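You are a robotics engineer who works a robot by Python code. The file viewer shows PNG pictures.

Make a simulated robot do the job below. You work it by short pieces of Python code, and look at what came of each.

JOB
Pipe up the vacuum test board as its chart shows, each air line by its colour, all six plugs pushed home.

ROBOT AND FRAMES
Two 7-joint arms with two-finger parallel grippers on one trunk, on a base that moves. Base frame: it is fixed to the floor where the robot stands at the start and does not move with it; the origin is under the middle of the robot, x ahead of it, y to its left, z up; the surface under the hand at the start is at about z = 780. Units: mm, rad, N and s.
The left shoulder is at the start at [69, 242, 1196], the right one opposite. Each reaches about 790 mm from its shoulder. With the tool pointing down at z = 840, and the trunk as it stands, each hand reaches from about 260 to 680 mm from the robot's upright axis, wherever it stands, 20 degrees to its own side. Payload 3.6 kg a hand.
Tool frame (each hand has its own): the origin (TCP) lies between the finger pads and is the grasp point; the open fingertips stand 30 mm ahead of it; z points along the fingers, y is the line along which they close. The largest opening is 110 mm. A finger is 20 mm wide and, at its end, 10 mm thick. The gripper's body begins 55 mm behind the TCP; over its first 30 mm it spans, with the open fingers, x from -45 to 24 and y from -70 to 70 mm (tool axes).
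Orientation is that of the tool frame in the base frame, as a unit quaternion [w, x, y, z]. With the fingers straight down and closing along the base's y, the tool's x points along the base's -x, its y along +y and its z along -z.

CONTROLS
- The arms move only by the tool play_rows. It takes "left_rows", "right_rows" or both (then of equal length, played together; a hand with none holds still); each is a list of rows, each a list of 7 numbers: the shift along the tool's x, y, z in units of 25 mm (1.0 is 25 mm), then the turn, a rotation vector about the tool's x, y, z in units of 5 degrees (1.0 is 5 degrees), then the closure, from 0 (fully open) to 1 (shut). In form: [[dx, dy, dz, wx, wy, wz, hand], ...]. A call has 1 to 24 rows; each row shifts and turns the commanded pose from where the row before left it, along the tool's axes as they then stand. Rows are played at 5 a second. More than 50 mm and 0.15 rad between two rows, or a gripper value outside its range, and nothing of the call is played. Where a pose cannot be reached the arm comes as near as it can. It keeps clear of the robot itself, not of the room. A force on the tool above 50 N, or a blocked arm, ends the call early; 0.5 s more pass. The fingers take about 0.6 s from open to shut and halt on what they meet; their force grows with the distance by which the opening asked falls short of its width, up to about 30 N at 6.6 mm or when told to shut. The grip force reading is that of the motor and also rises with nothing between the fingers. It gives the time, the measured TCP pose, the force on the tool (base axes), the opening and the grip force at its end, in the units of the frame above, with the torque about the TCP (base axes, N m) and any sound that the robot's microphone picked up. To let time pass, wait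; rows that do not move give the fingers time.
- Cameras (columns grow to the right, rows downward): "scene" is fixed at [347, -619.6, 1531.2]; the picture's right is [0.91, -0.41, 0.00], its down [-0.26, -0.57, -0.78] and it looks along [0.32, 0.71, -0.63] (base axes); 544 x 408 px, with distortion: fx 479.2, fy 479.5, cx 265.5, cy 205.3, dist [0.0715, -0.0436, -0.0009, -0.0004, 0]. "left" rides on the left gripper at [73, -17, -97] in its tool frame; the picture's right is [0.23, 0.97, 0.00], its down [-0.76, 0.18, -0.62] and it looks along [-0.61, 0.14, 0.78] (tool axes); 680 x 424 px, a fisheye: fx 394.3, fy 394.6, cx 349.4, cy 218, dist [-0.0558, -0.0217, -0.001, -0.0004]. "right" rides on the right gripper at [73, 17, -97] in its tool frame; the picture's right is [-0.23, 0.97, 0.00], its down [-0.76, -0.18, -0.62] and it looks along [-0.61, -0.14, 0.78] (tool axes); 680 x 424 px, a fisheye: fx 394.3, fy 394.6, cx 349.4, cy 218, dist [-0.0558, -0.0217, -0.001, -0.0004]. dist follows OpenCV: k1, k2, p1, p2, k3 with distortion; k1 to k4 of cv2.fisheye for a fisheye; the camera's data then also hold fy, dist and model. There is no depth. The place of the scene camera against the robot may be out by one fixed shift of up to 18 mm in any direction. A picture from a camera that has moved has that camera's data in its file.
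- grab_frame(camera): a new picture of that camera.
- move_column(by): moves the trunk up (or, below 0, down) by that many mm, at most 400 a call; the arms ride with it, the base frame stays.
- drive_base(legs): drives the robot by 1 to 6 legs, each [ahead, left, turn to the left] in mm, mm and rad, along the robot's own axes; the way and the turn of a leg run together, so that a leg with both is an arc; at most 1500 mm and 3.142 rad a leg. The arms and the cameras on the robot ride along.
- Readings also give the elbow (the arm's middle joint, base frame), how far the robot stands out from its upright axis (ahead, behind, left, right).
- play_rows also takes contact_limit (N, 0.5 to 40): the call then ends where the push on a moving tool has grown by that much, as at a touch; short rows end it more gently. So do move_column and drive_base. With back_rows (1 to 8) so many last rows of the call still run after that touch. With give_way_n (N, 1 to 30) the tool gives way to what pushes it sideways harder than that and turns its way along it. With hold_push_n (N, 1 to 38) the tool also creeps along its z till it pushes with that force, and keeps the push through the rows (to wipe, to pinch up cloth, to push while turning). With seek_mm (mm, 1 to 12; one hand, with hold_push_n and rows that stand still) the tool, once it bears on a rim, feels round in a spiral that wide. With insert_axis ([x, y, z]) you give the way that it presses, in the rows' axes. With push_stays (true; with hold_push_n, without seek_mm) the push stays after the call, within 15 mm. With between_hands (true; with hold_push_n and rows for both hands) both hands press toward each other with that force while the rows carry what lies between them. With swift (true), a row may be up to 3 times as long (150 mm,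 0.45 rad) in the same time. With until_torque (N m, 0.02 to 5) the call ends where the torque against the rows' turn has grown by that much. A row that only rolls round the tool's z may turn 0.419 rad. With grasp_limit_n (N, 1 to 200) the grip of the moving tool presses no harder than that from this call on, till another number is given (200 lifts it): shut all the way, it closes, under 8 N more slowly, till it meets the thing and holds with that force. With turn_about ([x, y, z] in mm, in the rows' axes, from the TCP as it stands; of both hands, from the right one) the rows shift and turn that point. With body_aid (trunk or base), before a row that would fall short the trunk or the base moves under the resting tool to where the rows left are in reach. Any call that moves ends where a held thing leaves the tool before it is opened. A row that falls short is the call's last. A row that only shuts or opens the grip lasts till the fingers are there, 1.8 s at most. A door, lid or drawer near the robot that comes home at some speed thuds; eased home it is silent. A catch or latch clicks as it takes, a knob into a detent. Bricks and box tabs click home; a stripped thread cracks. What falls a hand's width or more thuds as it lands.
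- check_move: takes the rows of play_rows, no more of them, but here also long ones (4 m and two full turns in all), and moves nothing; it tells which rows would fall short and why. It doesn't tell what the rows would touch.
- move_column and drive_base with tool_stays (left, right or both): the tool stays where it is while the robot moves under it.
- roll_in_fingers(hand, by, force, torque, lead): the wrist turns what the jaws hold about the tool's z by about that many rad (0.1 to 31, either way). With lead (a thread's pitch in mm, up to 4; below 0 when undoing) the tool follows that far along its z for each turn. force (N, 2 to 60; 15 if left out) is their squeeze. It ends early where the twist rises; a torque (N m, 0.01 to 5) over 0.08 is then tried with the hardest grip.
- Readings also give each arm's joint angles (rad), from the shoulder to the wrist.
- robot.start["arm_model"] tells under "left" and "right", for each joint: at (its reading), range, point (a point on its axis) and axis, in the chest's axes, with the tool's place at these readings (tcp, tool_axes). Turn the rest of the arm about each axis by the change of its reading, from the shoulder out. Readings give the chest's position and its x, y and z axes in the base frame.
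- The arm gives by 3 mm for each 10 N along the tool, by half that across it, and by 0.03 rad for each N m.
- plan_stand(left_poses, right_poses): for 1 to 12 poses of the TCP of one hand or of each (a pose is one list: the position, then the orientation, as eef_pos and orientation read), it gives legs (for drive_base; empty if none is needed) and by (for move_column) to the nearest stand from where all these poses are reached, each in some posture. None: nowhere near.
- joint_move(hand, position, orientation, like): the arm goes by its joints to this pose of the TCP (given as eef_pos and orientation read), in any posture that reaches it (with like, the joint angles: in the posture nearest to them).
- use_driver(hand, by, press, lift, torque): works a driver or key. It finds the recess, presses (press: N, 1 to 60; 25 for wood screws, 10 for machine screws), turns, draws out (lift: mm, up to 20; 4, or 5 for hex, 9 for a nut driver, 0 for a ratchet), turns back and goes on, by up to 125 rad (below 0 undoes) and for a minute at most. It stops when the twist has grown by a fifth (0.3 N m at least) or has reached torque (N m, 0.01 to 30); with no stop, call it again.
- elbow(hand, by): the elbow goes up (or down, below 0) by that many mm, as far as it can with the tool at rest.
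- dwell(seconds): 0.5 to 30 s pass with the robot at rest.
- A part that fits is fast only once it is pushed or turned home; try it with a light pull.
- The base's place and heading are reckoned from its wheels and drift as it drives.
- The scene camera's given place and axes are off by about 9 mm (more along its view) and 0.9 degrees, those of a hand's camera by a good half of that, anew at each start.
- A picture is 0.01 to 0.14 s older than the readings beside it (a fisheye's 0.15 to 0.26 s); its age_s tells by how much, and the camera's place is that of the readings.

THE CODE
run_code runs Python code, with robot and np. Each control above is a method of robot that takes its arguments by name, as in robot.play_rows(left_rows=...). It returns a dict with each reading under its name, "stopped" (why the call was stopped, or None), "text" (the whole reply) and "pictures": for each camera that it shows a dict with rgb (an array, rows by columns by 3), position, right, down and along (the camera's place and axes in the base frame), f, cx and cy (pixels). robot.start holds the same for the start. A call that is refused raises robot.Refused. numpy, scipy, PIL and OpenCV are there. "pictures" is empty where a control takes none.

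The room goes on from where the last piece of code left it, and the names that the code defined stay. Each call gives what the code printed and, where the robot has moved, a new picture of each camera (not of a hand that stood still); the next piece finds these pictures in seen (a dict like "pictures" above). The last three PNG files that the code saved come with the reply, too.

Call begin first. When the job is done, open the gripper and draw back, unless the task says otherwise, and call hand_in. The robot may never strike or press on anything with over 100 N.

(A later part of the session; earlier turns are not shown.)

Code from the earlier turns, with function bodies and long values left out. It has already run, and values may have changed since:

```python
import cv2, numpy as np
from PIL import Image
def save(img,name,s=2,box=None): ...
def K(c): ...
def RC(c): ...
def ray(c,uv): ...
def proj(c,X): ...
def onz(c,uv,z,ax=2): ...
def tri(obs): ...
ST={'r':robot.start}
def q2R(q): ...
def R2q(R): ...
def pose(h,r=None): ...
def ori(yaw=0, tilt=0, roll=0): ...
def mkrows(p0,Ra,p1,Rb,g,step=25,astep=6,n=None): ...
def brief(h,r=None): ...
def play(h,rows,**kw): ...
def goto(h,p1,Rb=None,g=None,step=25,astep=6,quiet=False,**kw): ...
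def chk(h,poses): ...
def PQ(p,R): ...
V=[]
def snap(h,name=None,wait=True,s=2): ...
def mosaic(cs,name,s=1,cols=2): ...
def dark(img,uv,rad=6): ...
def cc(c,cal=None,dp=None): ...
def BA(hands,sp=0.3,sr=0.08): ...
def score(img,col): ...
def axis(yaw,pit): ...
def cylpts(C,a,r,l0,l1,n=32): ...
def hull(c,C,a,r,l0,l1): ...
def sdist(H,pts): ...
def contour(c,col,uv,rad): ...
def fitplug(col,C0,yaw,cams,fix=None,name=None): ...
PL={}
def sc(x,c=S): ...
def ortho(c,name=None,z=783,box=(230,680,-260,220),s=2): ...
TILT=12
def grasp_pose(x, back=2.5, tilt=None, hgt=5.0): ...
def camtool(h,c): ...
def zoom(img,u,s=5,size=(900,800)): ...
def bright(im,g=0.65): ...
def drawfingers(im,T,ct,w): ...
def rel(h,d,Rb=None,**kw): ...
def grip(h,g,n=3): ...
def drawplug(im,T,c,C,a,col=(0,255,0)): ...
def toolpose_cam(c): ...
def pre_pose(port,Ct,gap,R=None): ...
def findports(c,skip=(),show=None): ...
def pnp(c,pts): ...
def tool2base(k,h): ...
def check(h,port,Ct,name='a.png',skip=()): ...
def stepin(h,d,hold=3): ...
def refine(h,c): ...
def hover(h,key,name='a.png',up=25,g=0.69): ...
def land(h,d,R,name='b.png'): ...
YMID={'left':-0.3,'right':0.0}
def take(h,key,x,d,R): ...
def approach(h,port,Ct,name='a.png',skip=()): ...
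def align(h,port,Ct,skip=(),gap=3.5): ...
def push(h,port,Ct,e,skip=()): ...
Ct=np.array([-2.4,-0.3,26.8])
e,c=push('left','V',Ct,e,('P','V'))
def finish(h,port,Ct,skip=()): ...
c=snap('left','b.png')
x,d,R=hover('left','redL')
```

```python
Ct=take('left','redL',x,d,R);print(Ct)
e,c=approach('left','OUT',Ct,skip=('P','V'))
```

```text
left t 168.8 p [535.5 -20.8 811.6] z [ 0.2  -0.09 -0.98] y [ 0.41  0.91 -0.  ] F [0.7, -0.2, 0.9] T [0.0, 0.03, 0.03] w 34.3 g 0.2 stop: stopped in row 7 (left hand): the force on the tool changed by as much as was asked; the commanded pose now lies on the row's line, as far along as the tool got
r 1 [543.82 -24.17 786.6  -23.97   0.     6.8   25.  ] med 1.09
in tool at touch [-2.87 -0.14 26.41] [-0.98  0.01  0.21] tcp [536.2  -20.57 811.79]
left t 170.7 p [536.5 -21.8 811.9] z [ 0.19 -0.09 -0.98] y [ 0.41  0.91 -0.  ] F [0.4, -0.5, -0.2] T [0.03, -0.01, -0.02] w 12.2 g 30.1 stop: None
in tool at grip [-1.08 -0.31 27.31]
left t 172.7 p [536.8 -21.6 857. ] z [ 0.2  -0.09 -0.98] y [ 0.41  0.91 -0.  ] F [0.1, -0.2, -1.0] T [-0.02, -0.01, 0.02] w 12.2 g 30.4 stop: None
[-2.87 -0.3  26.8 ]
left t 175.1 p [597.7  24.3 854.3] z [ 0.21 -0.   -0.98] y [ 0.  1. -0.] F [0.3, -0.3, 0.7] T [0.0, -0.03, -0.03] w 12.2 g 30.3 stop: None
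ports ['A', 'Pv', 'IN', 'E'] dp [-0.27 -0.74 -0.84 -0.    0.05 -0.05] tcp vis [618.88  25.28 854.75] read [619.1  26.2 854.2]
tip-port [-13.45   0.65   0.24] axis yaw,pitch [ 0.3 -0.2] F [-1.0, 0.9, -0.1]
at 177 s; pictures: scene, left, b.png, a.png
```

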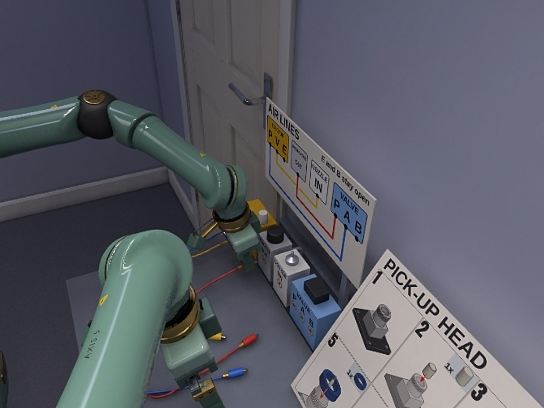

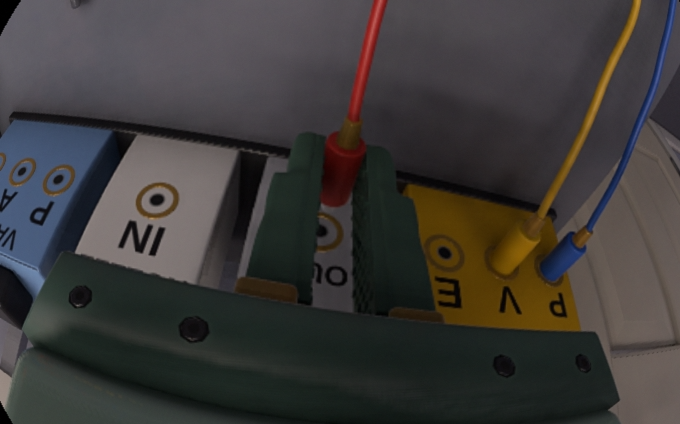

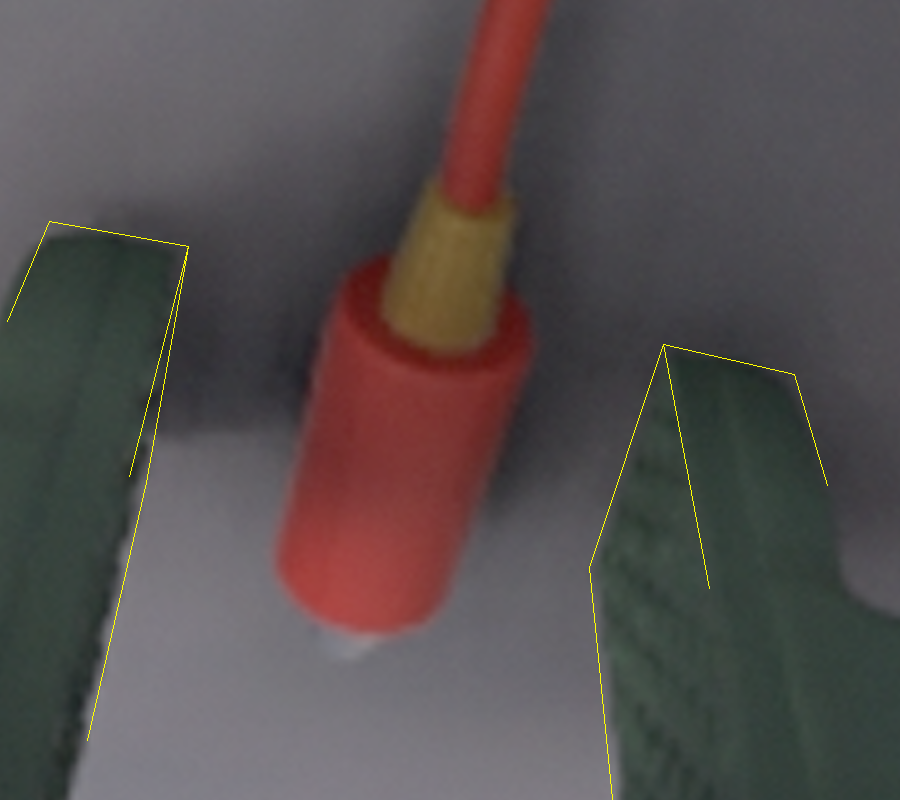

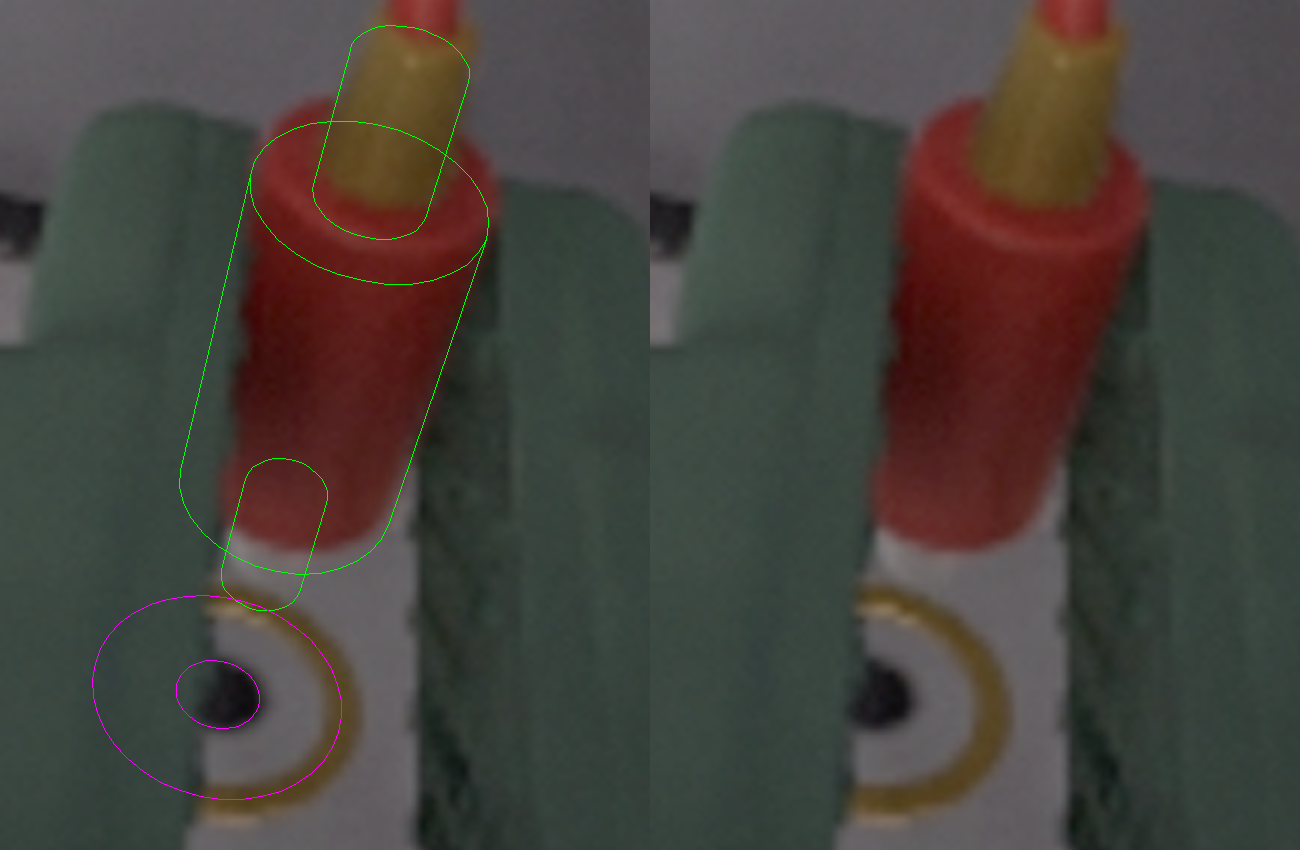

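```python
Ct=np.array([-0.9,-0.3,26.9])
e=align('left','OUT',Ct,('P','V'));e,c=push('left','OUT',Ct,e,('P','V','OUT'))
```

```text
ports ['A', 'Pv', 'IN', 'E'] dp [-0.31 -0.8  -0.71  0.01  0.05 -0.04] tcp vis [618.95  25.36 854.88] read [619.1  26.3 854.2]
tip-port [-15.29   0.73  -0.12] axis yaw,pitch [ 0.31 -0.2 ] F [-0.2, -0.4, -0.6]
d [11.79 -0.73  0.32] p [631.1, 24.3, 853.8] F [ 0.44 -0.13  0.03] T [-0.03, 0.0, 0.01] w 12.2  
ports ['A', 'Pv', 'IN', 'OUT', 'E'] dp [ 0.29 -0.85 -0.85  0.06  0.02 -0.02] tcp vis [631.36  23.72 854.81] read [631.   24.2 853.9]
tip-port [-2.84 -0.88 -0.15] axis yaw,pitch [ 0.36 -0.1 ] F [0.3, 0.9, -0.3]
d [0.   0.88 0.35] p [631.6, 26.2, 853.6] F [-0.32  0.17  0.23] T [0.0, -0.02, 0.0] w 12.2  
ports ['A', 'Pv', 'IN', 'E'] dp [ 0.05 -0.42 -1.12 -0.03  0.03 -0.  ] tcp vis [631.46  25.03 855.12] read [631.5  26.1 853.6]
tip-port [-2.77  0.39  0.14] axis yaw,pitch [ 0.31 -0.17] F [-0.4, -0.2, -0.3]
d [1. 0. 0.] p [632.0, 25.9, 853.8] F [-0.1  -0.16 -0.26] T [0.02, 0.02, -0.04] w 12.2  
d [1. 0. 0.] p [633.9, 23.9, 855.2] F [-0.72 -0.51 -0.8 ] T [-0.01, 0.05, -0.03] w 12.2  
d [1. 0. 0.] p [634.5, 25.4, 855.2] F [-1.53 -1.34 -1.48] T [-0.02, 0.09, -0.08] w 12.2  
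d [1. 0. 0.] p [635.4, 26.8, 854.2] F [-2.73 -1.38 -1.58] T [-0.02, 0.09, -0.05] w 12.2  
d [ 1.    0.   -0.24] p [635.4, 26.8, 854.2] F [-2.48 -1.54 -1.13] T [-0.05, 0.09, -0.06] w 12.2  
d [ 1.   -0.18  0.  ] p [635.4, 24.0, 855.1] F [-3.6  -1.1  -1.31] T [0.0, 0.11, -0.01] w 12.2  
d [1. 0. 0.] p [637.8, 25.2, 854.8] F [-5.45 -0.07 -0.9 ] T [-0.02, 0.12, 0.02] w 12.2  
d [1. 0. 0.] p [637.8, 25.2, 854.8] F [-5.45 -0.58 -1.48] T [-0.02, 0.16, 0.01] w 12.2  
d [1. 0. 0.] p [639.2, 26.6, 854.5] F [-7.71 -1.28  1.29] T [-0.03, 0.14, -0.02] w 12.2  
d [1. 0. 0.] p [638.3, 24.6, 854.2] F [-9.92 -0.16  1.35] T [-0.05, 0.23, -0.01] w 12.2  
d [1. 0. 0.] p [638.7, 24.6, 854.2] F [-10.98   0.23   1.29] T [-0.02, 0.21, 0.02] w 12.2  
d [1. 0. 0.] p [640.7, 25.6, 854.6] F [-9.29  0.28  0.91] T [0.0, 0.18, -0.01] w 12.2  
d [1. 0. 0.] p [640.7, 24.8, 855.1] F [-8.67 -0.45 -0.74] T [-0.01, 0.23, 0.02] w 12.2  ['heard: snap']
d [1. 0. 0.] p [642.9, 25.2, 854.7] F [-8.92 -0.3  -0.74] T [-0.03, 0.23, 0.0] w 12.2  
d [1. 0. 0.] p [643.2, 25.2, 854.7] F [-10.76   0.49  -0.79] T [-0.05, 0.24, 0.01] w 12.2  
d [1. 0. 0.] p [643.3, 25.2, 854.7] F [-13.76   1.8   -0.15] T [0.02, 0.31, -0.02] w 12.2  
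d [1.   0.22 0.  ] p [643.4, 25.2, 854.8] F [-16.7    1.75  -0.08] T [0.05, 0.35, 0.02] w 12.2  
d [1.   0.21 0.  ] p [643.4, 25.2, 854.8] F [-17.63   1.02  -0.35] T [0.04, 0.39, 0.04] w 12.2  
d [1. 0. 0.] p [643.4, 25.2, 854.8] F [-20.63   2.26   1.76] T [0.11, 0.38, 0.02] w 12.2  
snap True
ports ['A', 'Pv', 'IN', 'E'] dp [-0.62 -0.25 -1.01 -0.01  0.06 -0.14] tcp vis [643.25  24.55 855.4 ] read [643.4  25.2 854.8]
tip-port [ 8.56 -0.13 -0.07] axis yaw,pitch [ 0.15 -1.16] F [-21.6, 1.4, 1.4]
at 198 s; pictures: scene, left, a.png, b.png
```

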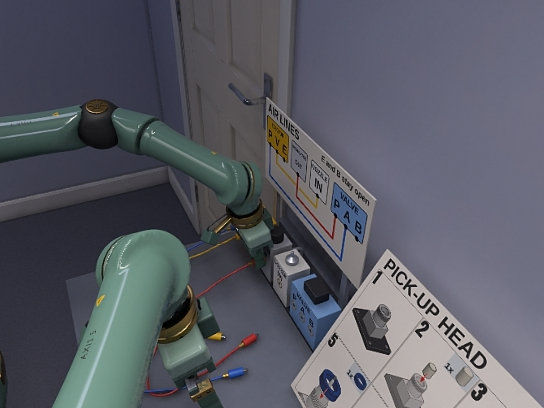

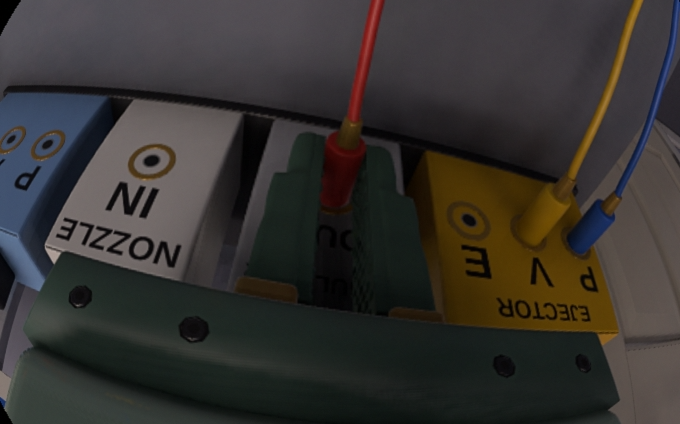

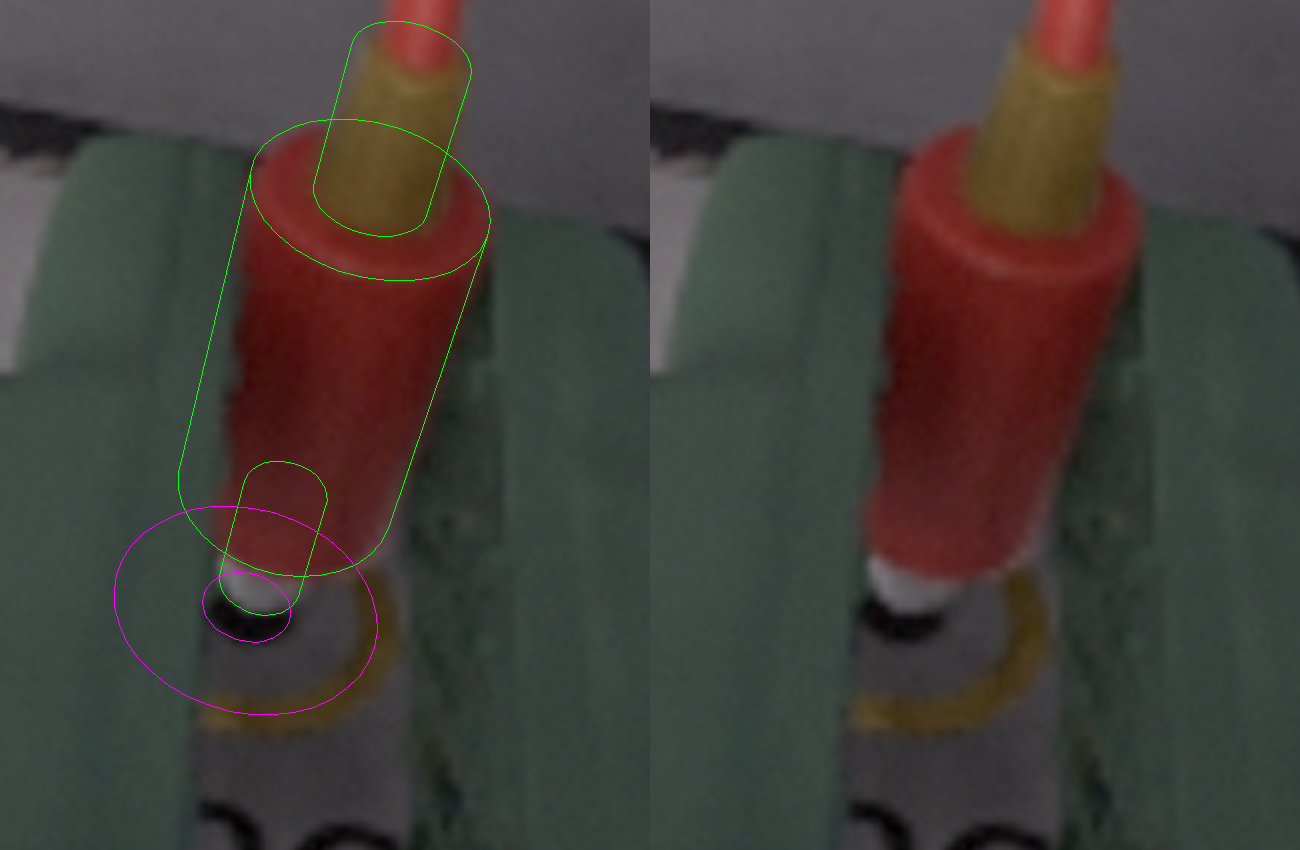

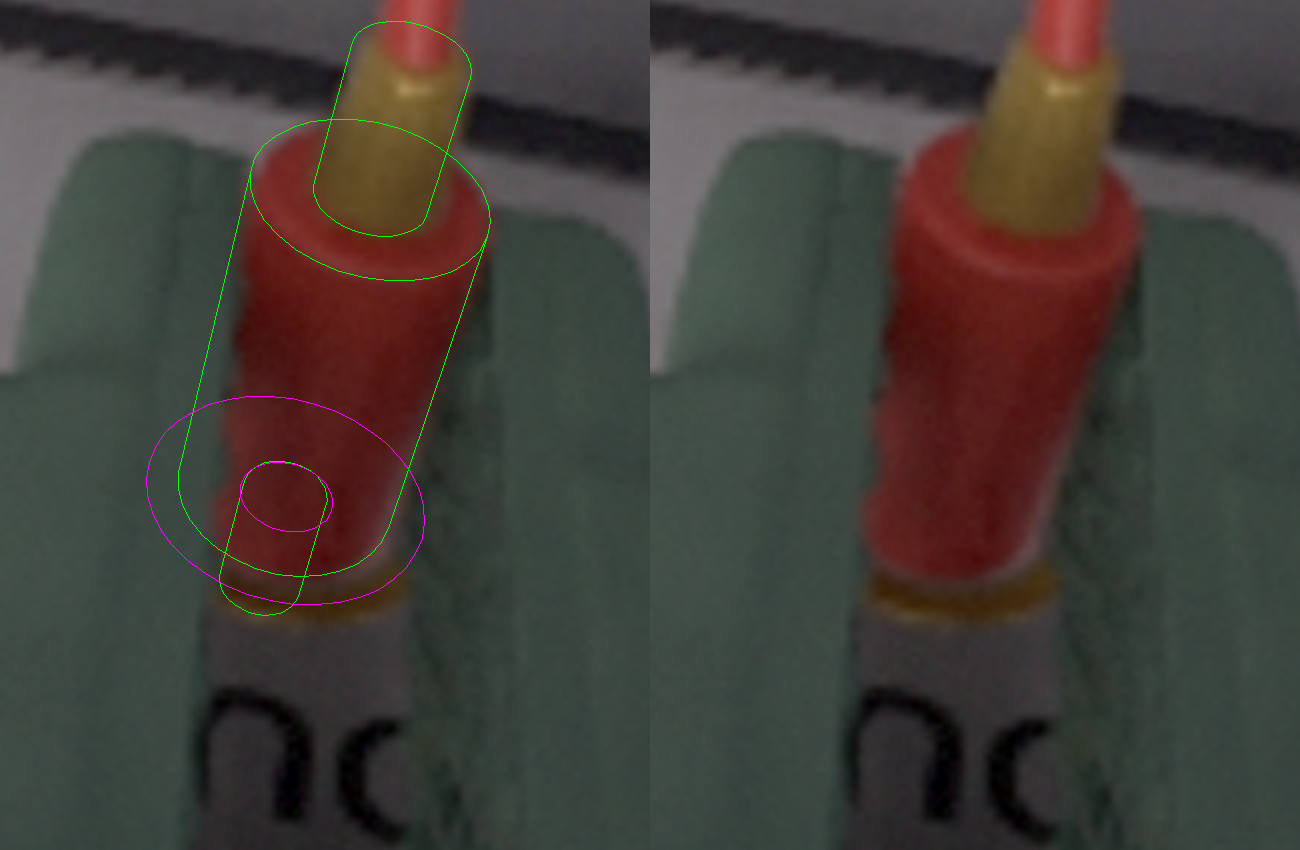

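```python
c=finish('left','OUT',Ct,('P','V','OUT'))
USED={'P','V','OUT'}
_fp=findports
def findports(c,skip=(),show=None): return _fp(c,tuple(skip)+tuple(USED))
goto('left',(520,120,990),ori(0,TILT));goto('left',(480,230,1010),ori(0,TILT))
goto('right',(470,-90,960),ori(0,0),g=0.69);c=snap('right','b.png');ortho(cc(c),'a.png')
```

```text
d [-1.5  0.   0. ] p [643.4, 25.2, 854.8] F [-18.     1.87  -0.3 ] T [0.03, 0.38, 0.0] w 12.2  
d [-1.5  0.   0. ] p [643.3, 25.2, 854.7] F [-14.76   0.31   1.08] T [0.08, 0.28, 0.0] w 12.2  
d [-1.5  0.   0. ] p [643.3, 25.2, 854.6] F [-8.74 -1.07 -0.67] T [0.0, 0.23, -0.04] w 12.2  
d [-1.5  0.   0. ] p [643.2, 25.2, 854.6] F [-5.64 -1.42 -0.83] T [0.0, 0.18, -0.03] w 12.2  
d [-0.7  0.   0. ] p [643.1, 25.3, 854.5] F [-2.96 -2.26 -0.88] T [-0.06, 0.11, -0.12] w 12.2  
d [-0.7  0.   0. ] p [643.0, 25.3, 854.5] F [ 0.56 -2.02 -0.86] T [-0.06, -0.01, -0.06] w 12.2  
d [-0.7  0.   0. ] p [643.0, 25.2, 854.5] F [ 1.45 -1.33 -1.36] T [-0.06, 0.04, -0.05] w 12.2  
d [-0.7  0.   0. ] p [642.9, 25.3, 854.4] F [ 4.06 -2.21 -0.83] T [-0.1, -0.07, -0.07] w 12.2  
ports ['A', 'Pv', 'IN', 'E'] dp [-0.53  0.69 -0.19 -0.07  0.03 -0.01] tcp vis [642.72  24.64 854.96] read [642.9  25.3 854.4]
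tip-port [ 8.53 -0.09  0.01] axis yaw,pitch [ 0.21 -0.09] F [3.7, -2.2, -0.9]
d [1.5 0.  0. ] p [643.0, 25.2, 854.4] F [ 1.36 -1.1  -0.27] T [0.01, 0.02, -0.02] w 12.2  
left t 207.5 p [642.8  25.6 854. ] z [ 0.2   0.01 -0.98] y [-0.01  1.    0.  ] F [0.5, 0.4, -0.6] T [0.0, -0.02, -0.01] w 20.4 g 0.1 stop: None
left t 209.4 p [634.1  26.2 890.3] z [ 0.2   0.   -0.98] y [-0.01  1.    0.  ] F [-0.4, 0.0, 0.3] T [0.0, -0.04, -0.01] w 20.4 g 0.1 stop: None
left t 210.2 p [603.4  26.  920.1] z [ 0.21  0.   -0.98] y [-0.  1.  0.] F [0.1, 0.0, -0.4] T [-0.03, -0.03, 0.0] w 20.4 g 0.1 stop: None
left t 212.4 p [520.7 120.5 989.8] z [ 0.21 -0.   -0.98] y [ 0.  1. -0.] F [-0.2, -0.4, 0.1] T [0.02, 0.02, -0.03] w 20.4 g 0.1 stop: None
left t 213.8 p [ 479.7  230.6 1010.3] z [ 0.21 -0.   -0.98] y [ 0.  1. -0.] F [0.4, 0.5, 0.0] T [-0.02, -0.02, 0.0] w 20.4 g 0.0 stop: None
right t 216.2 p [468.5 -88.7 960.2] z [ 0. -0. -1.] y [-0.  1. -0.] F [0.1, 0.1, 0.5] T [-0.02, 0.01, 0.03] w 34.6 g 0.0 stop: None
at 217 s; pictures: scene, right, left, c.png, b.png, a.png
```

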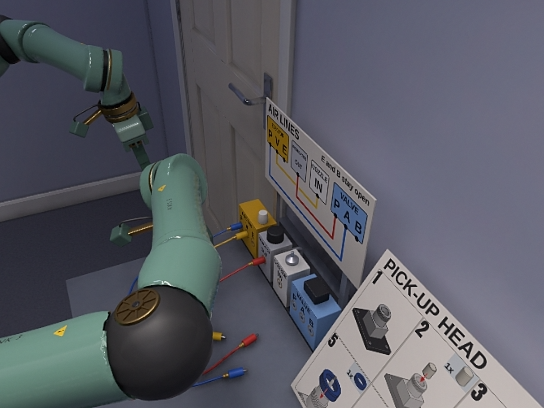

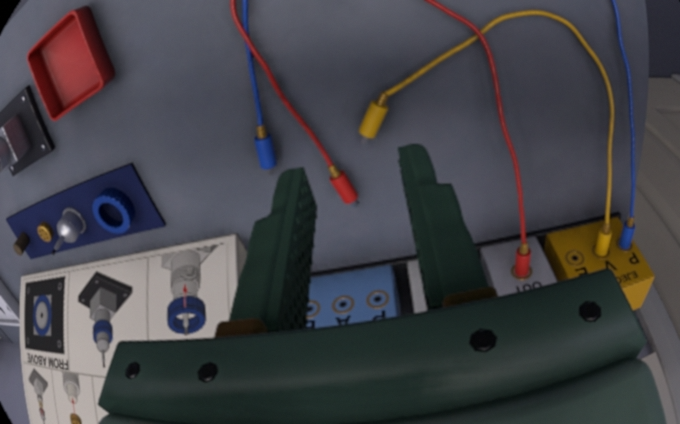

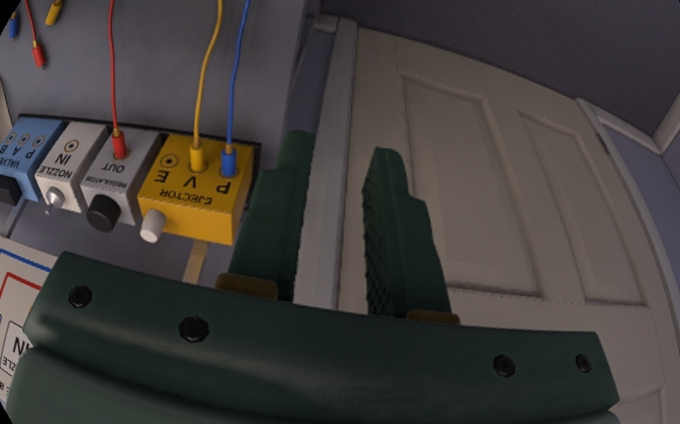

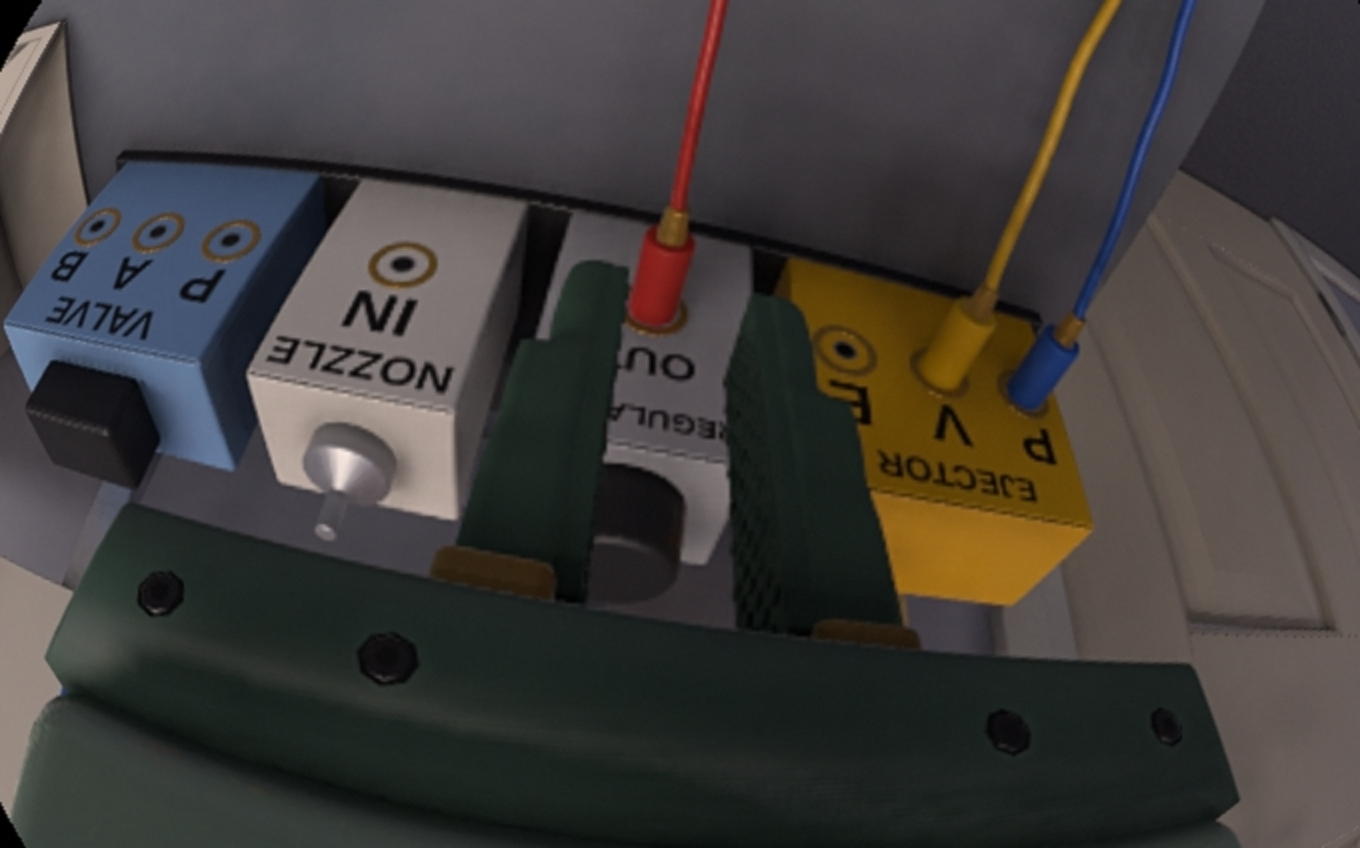

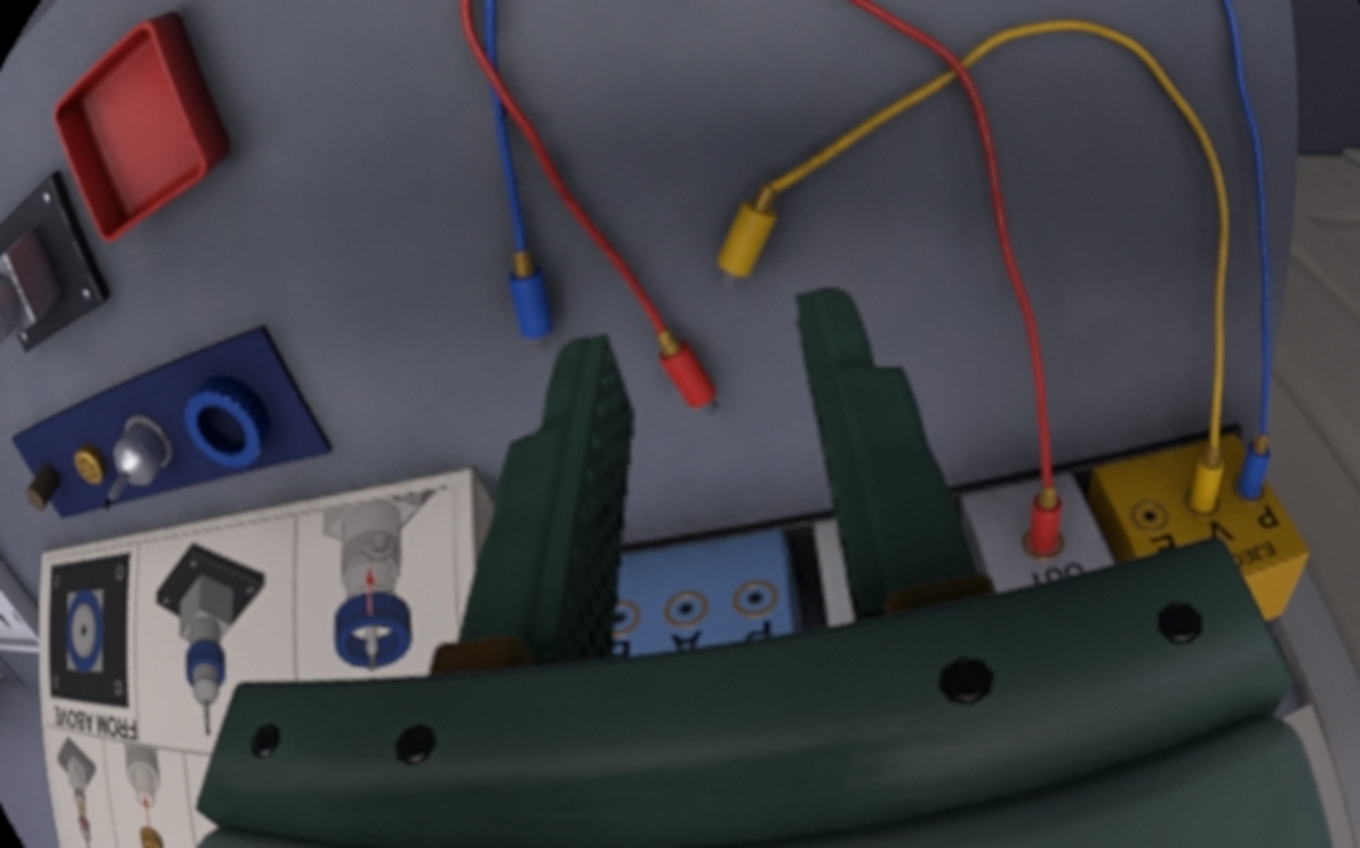

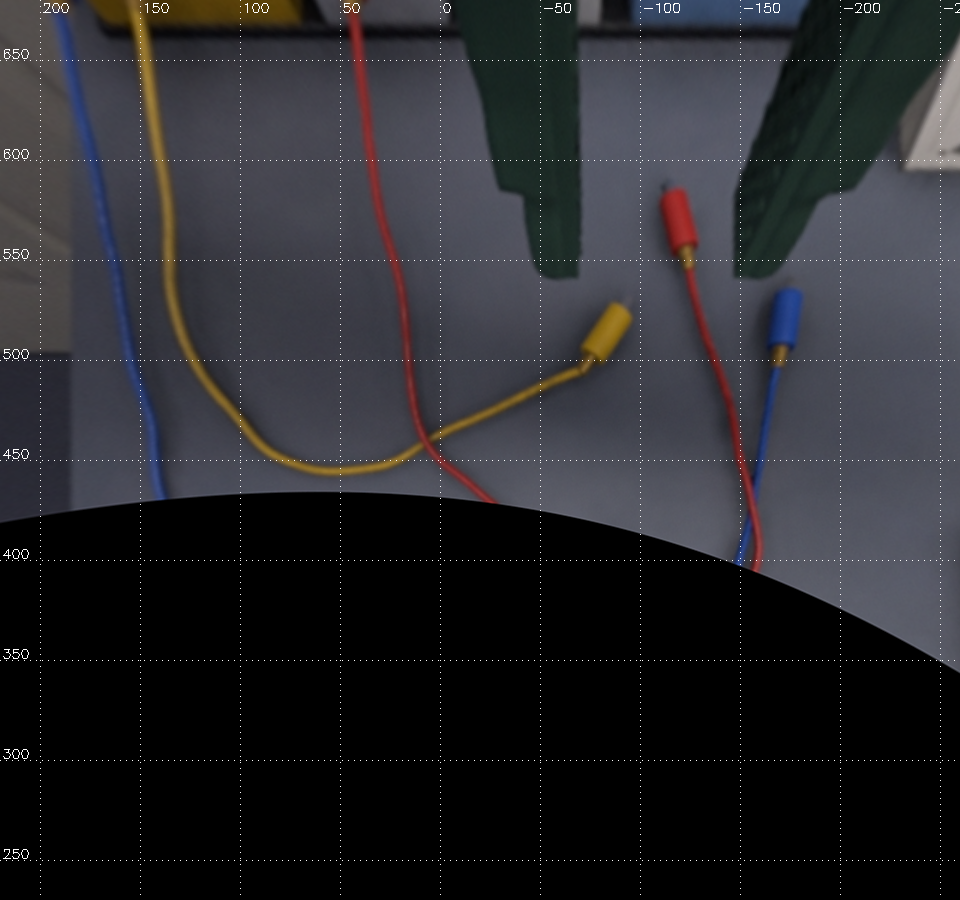

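```python
PL['yelR']=fitplug('y',[514,-82,786.6],-38,[cc(c)],fix={2:786.6,4:0,5:6.8,6:25})
x,d,R=hover('right','yelR')
c=V[-1];im,T=zoom(bright(c['rgb']),(360,160),5);drawfingers(im,T,camtool('right',c),ST['r']['right_gripper_width']);Image.fromarray(im).save('b.png')
```

```text
y 1 [511.76 -83.11 786.6  -34.37   0.     6.8   25.  ] med 0.16
y 1 [510.16 -81.73 786.6  -34.21   0.     6.8   25.  ] med 0.21
was [511.76 -83.11 786.6  -34.37]
to go [ -1.49   0.18 -25.02] tcp vis [505.29 -77.58 836.07] read [505.5 -78.7 836.9]
at 220 s; pictures: scene, right, a.png, b.png
```

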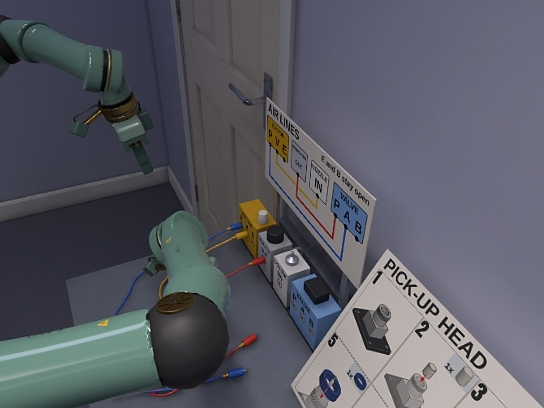

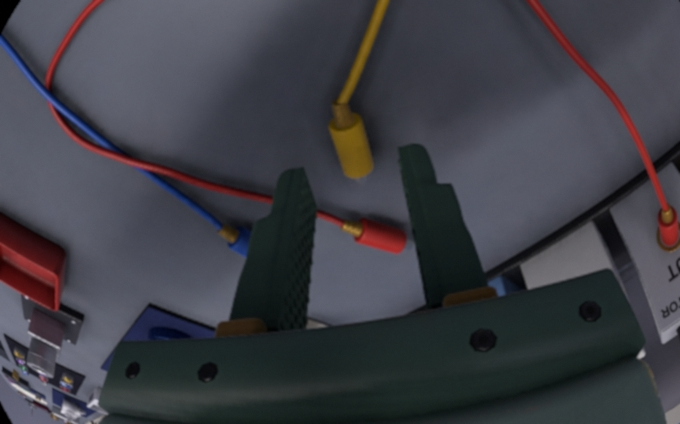

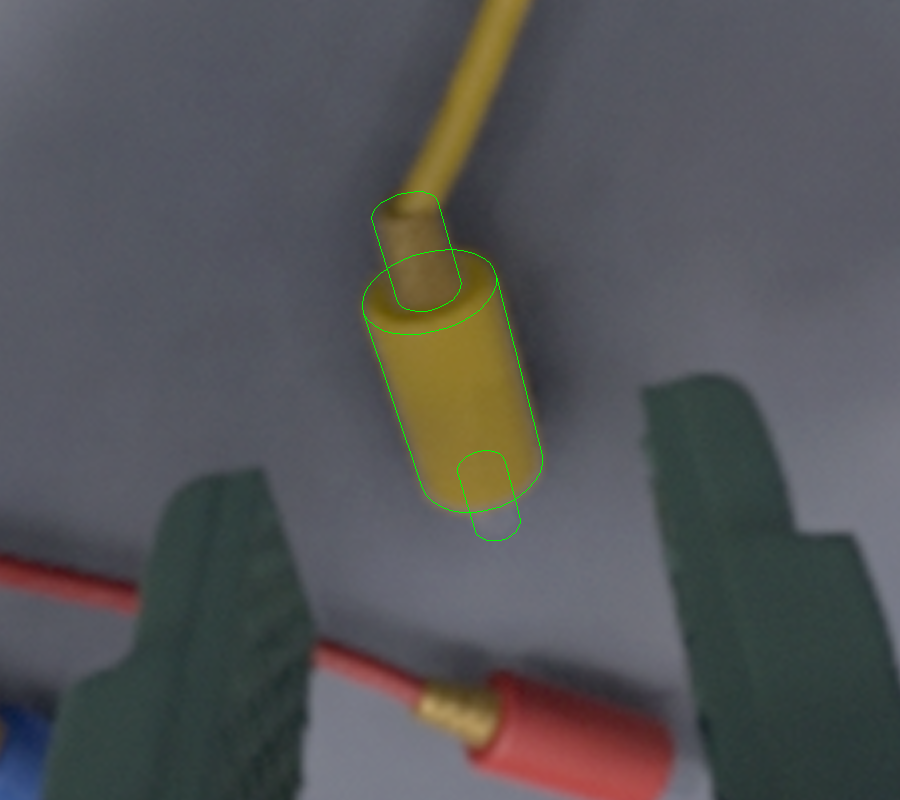

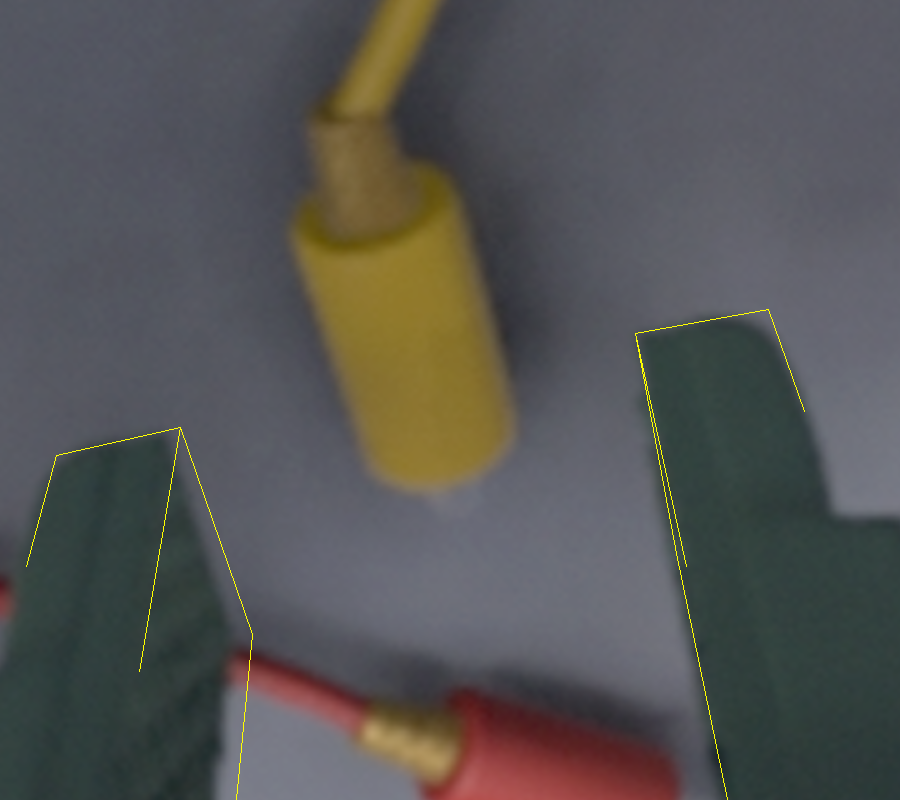

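```python
YMID['right']=-0.6
Ct=take('right','yelR',x,d,R);print(Ct)
e,c=approach('right','IN',Ct)
```

```text
right t 223.2 p [503.8 -78.  810.9] z [ 0.18 -0.12 -0.98] y [ 0.56  0.83 -0.  ] F [-0.9, -0.9, 1.3] T [-0.01, 0.04, 0.01] w 34.1 g 0.1 stop: stopped in row 8 (right hand): the force on the tool changed by as much as was asked; the commanded pose now lies on the row's line, as far along as the tool got
y 1 [510.72 -82.48 786.6  -34.3    0.     6.8   25.  ] med 0.39
in tool at touch [-1.99 -1.05 26.66] [-0.98 -0.    0.22] tcp [504.98 -77.21 812.19]
right t 225.5 p [504.7 -76.4 813. ] z [ 0.18 -0.12 -0.98] y [ 0.56  0.83 -0.01] F [0.7, -0.1, 0.6] T [0.0, 0.0, -0.01] w 12.8 g 30.6 stop: None
in tool at grip [-2.29 -1.35 26.54]
right t 227.4 p [503.8 -76.2 857.4] z [ 0.18 -0.12 -0.98] y [ 0.56  0.83 -0.01] F [0.7, 0.1, -0.9] T [0.01, -0.01, -0.03] w 12.8 g 29.7 stop: None
[-1.99 -0.6  26.8 ]
right t 230.4 p [597.9 -50.3 853.3] z [ 0.21  0.   -0.98] y [0. 1. 0.] F [0.7, 0.0, -0.7] T [-0.01, -0.04, 0.03] w 12.8 g 30.2 stop: None
ports ['B', 'A', 'Pv', 'E'] dp [ 0.33 -0.83 -0.88 -0.14  0.02 -0.08] tcp vis [622.35 -48.6  855.51] read [621.9 -48.3 855.3]
tip-port [-10.82   0.32   0.91] axis yaw,pitch [-0.01 -0.07] F [-0.1, 0.8, -0.4]
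at 232 s; pictures: scene, right, b.png, a.png
```

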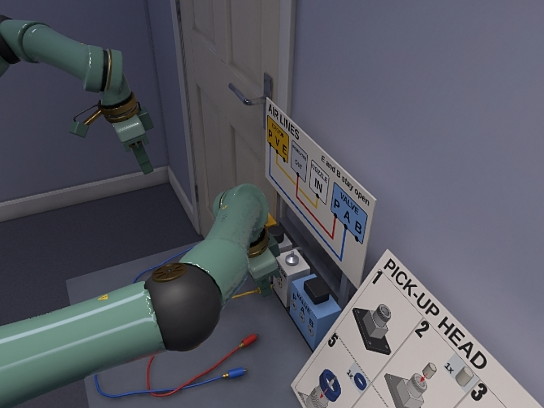

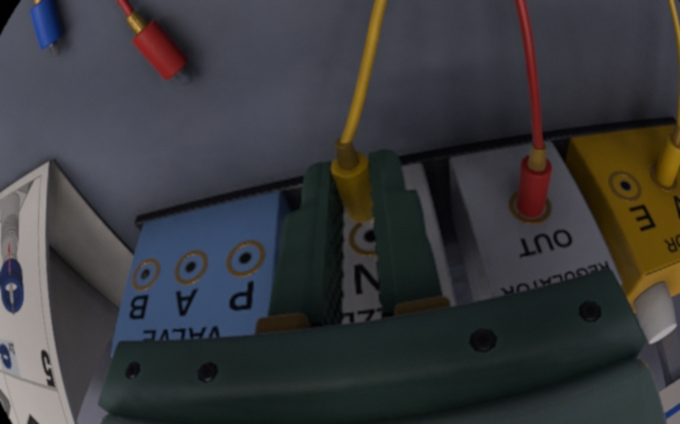

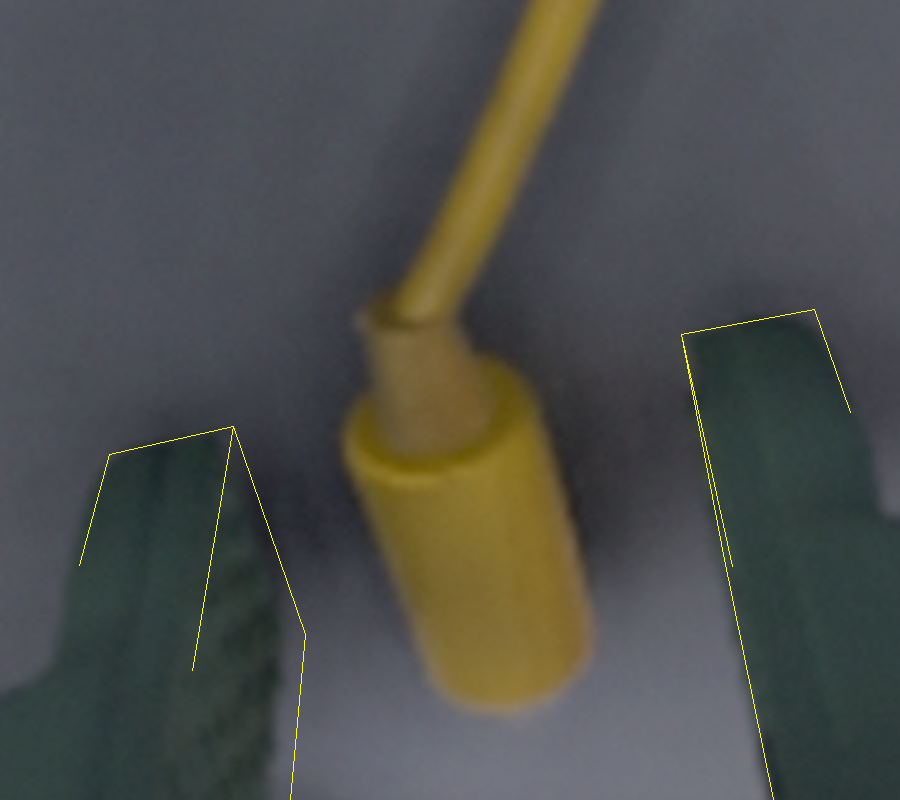

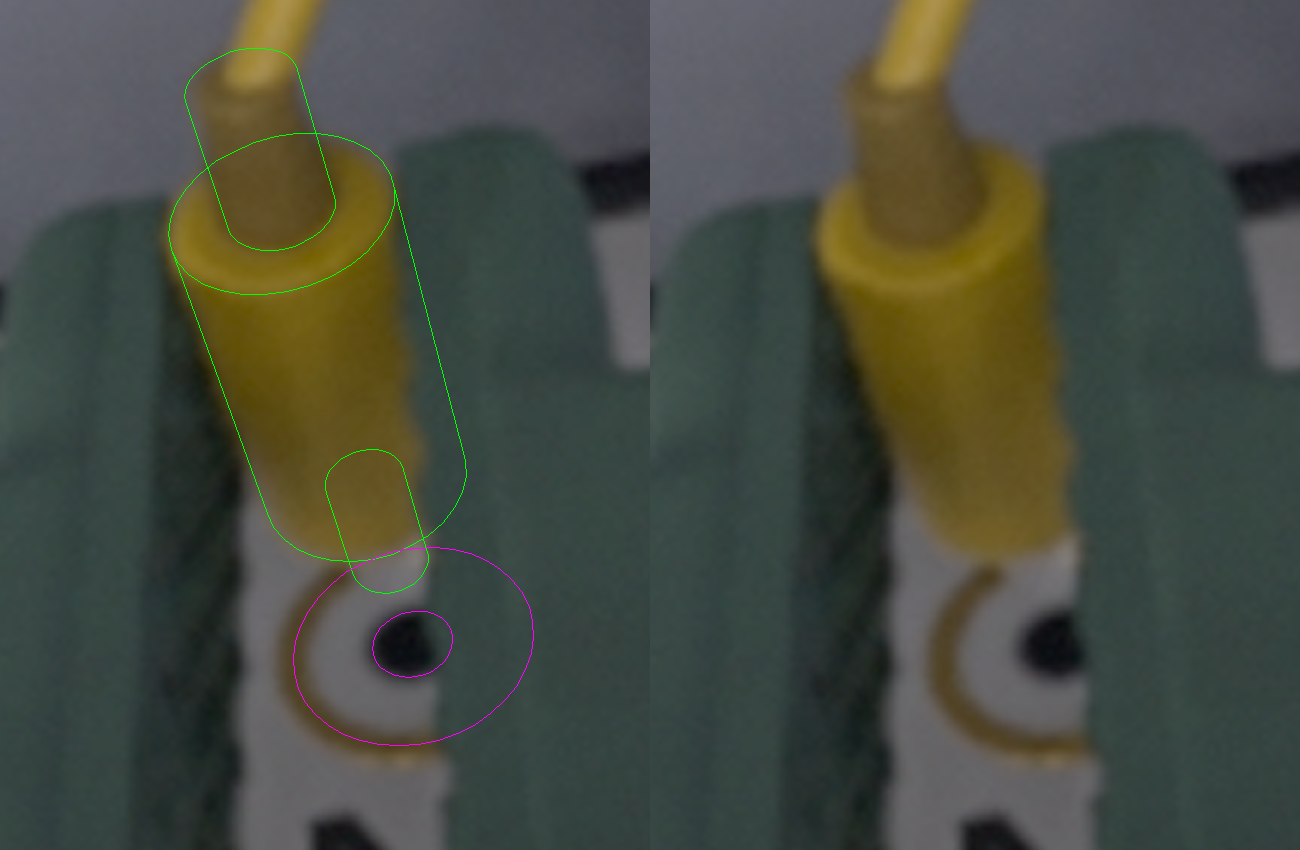

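```python
Ct=np.array([-1.9,-0.6,26.7])
e=align('right','IN',Ct,('IN',));e,c=push('right','IN',Ct,e,('IN',))
```

```text
ports ['B', 'A', 'Pv', 'E'] dp [ 0.33 -0.82 -0.77 -0.13  0.02 -0.09] tcp vis [622.36 -48.61 855.64] read [621.9 -48.4 855.4]
tip-port [-10.9    0.3    1.12] axis yaw,pitch [-0.03 -0.06] F [-0.3, -0.4, -1.3]
d [ 7.4  -0.3  -0.92] p [629.5, -49.3, 854.6] F [ 0.3   0.1  -0.25] T [-0.02, 0.02, 0.0] w 12.8  
ports ['B', 'A', 'Pv', 'E'] dp [ 0.17  0.07 -0.76 -0.1   0.02 -0.09] tcp vis [629.75 -48.65 854.62] read [629.5 -49.4 854.7]
tip-port [-3.5   0.25  0.13] axis yaw,pitch [-0.04 -0.02] F [0.8, 0.1, 0.2]
d [1. 0. 0.] p [630.7, -49.1, 854.4] F [ 0.   -0.03  0.28] T [-0.01, 0.0, -0.01] w 12.8  
d [1. 0. 0.] p [631.8, -48.6, 854.6] F [-0.02  0.2   0.07] T [-0.02, -0.01, -0.01] w 12.8  
d [1. 0. 0.] p [632.1, -48.4, 854.5] F [-0.62  0.26  1.24] T [-0.01, -0.01, 0.0] w 12.8  
d [1. 0. 0.] p [633.3, -48.0, 854.9] F [-1.38  0.6  -0.31] T [0.0, 0.05, 0.04] w 12.8  
d [1. 0. 0.] p [633.8, -48.4, 855.1] F [-2.58  0.89 -0.81] T [0.03, 0.09, 0.03] w 12.8  
d [1. 0. 0.] p [634.1, -49.0, 855.3] F [-3.62  0.76 -1.14] T [0.05, 0.14, 0.01] w 12.8  
d [1. 0. 0.] p [634.6, -49.0, 855.3] F [-5.17  1.29 -1.39] T [0.05, 0.15, 0.07] w 12.8  
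d [1. 0. 0.] p [635.9, -49.6, 854.8] F [-5.85 -0.05  0.91] T [-0.01, 0.12, 0.0] w 12.8  
d [1. 0. 0.] p [636.0, -49.7, 854.8] F [-6.11  0.7   0.78] T [0.03, 0.12, 0.01] w 12.8  
d [1. 0. 0.] p [636.3, -49.3, 855.1] F [-7.95  0.05  1.05] T [-0.02, 0.17, 0.0] w 12.8  
d [1. 0. 0.] p [637.0, -48.9, 855.5] F [-10.33   0.8    1.24] T [-0.01, 0.27, 0.01] w 12.8  
d [1. 0. 0.] p [637.4, -48.9, 855.5] F [-11.22   0.83   0.72] T [0.01, 0.25, 0.01] w 12.8  
d [1. 0. 0.] p [640.7, -48.2, 855.6] F [-9.22 -0.49  0.68] T [0.0, 0.18, -0.03] w 12.8  
d [1. 0. 0.] p [640.7, -48.2, 855.6] F [-8.97 -0.24  0.64] T [0.0, 0.18, -0.03] w 12.8  
d [1. 0. 0.] p [641.1, -48.1, 855.4] F [-8.89  0.    0.89] T [0.0, 0.2, -0.02] w 12.8  ['heard: snap']
d [1. 0. 0.] p [640.9, -49.3, 854.6] F [-10.33   0.67  -0.98] T [0.0, 0.26, 0.01] w 12.8  
d [1. 0. 0.] p [640.9, -49.3, 854.6] F [-11.96   0.13  -1.01] T [0.03, 0.28, 0.02] w 12.8  
d [1. 0. 0.] p [641.0, -49.2, 854.6] F [-15.02  -1.3   -0.76] T [-0.01, 0.3, -0.05] w 12.8  
d [1. 0. 0.] p [641.0, -49.3, 854.7] F [-17.15  -1.18  -0.63] T [0.0, 0.34, -0.04] w 12.8  
d [1. 0. 0.] p [641.1, -49.2, 854.7] F [-20.85  -2.81   1.52] T [-0.05, 0.39, -0.08] w 12.8  
snap True
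ports ['B', 'A', 'Pv', 'E'] dp [ 0.57 -0.17 -0.09 -0.04 -0.02 -0.14] tcp vis [642.03 -48.73 855.48] read [641.1 -49.2 854.7]
tip-port [8.32 0.14 0.48] axis yaw,pitch [-0.08 -1.03] F [-20.7, -3.0, 1.1]
at 253 s; pictures: scene, right, a.png, b.png
```

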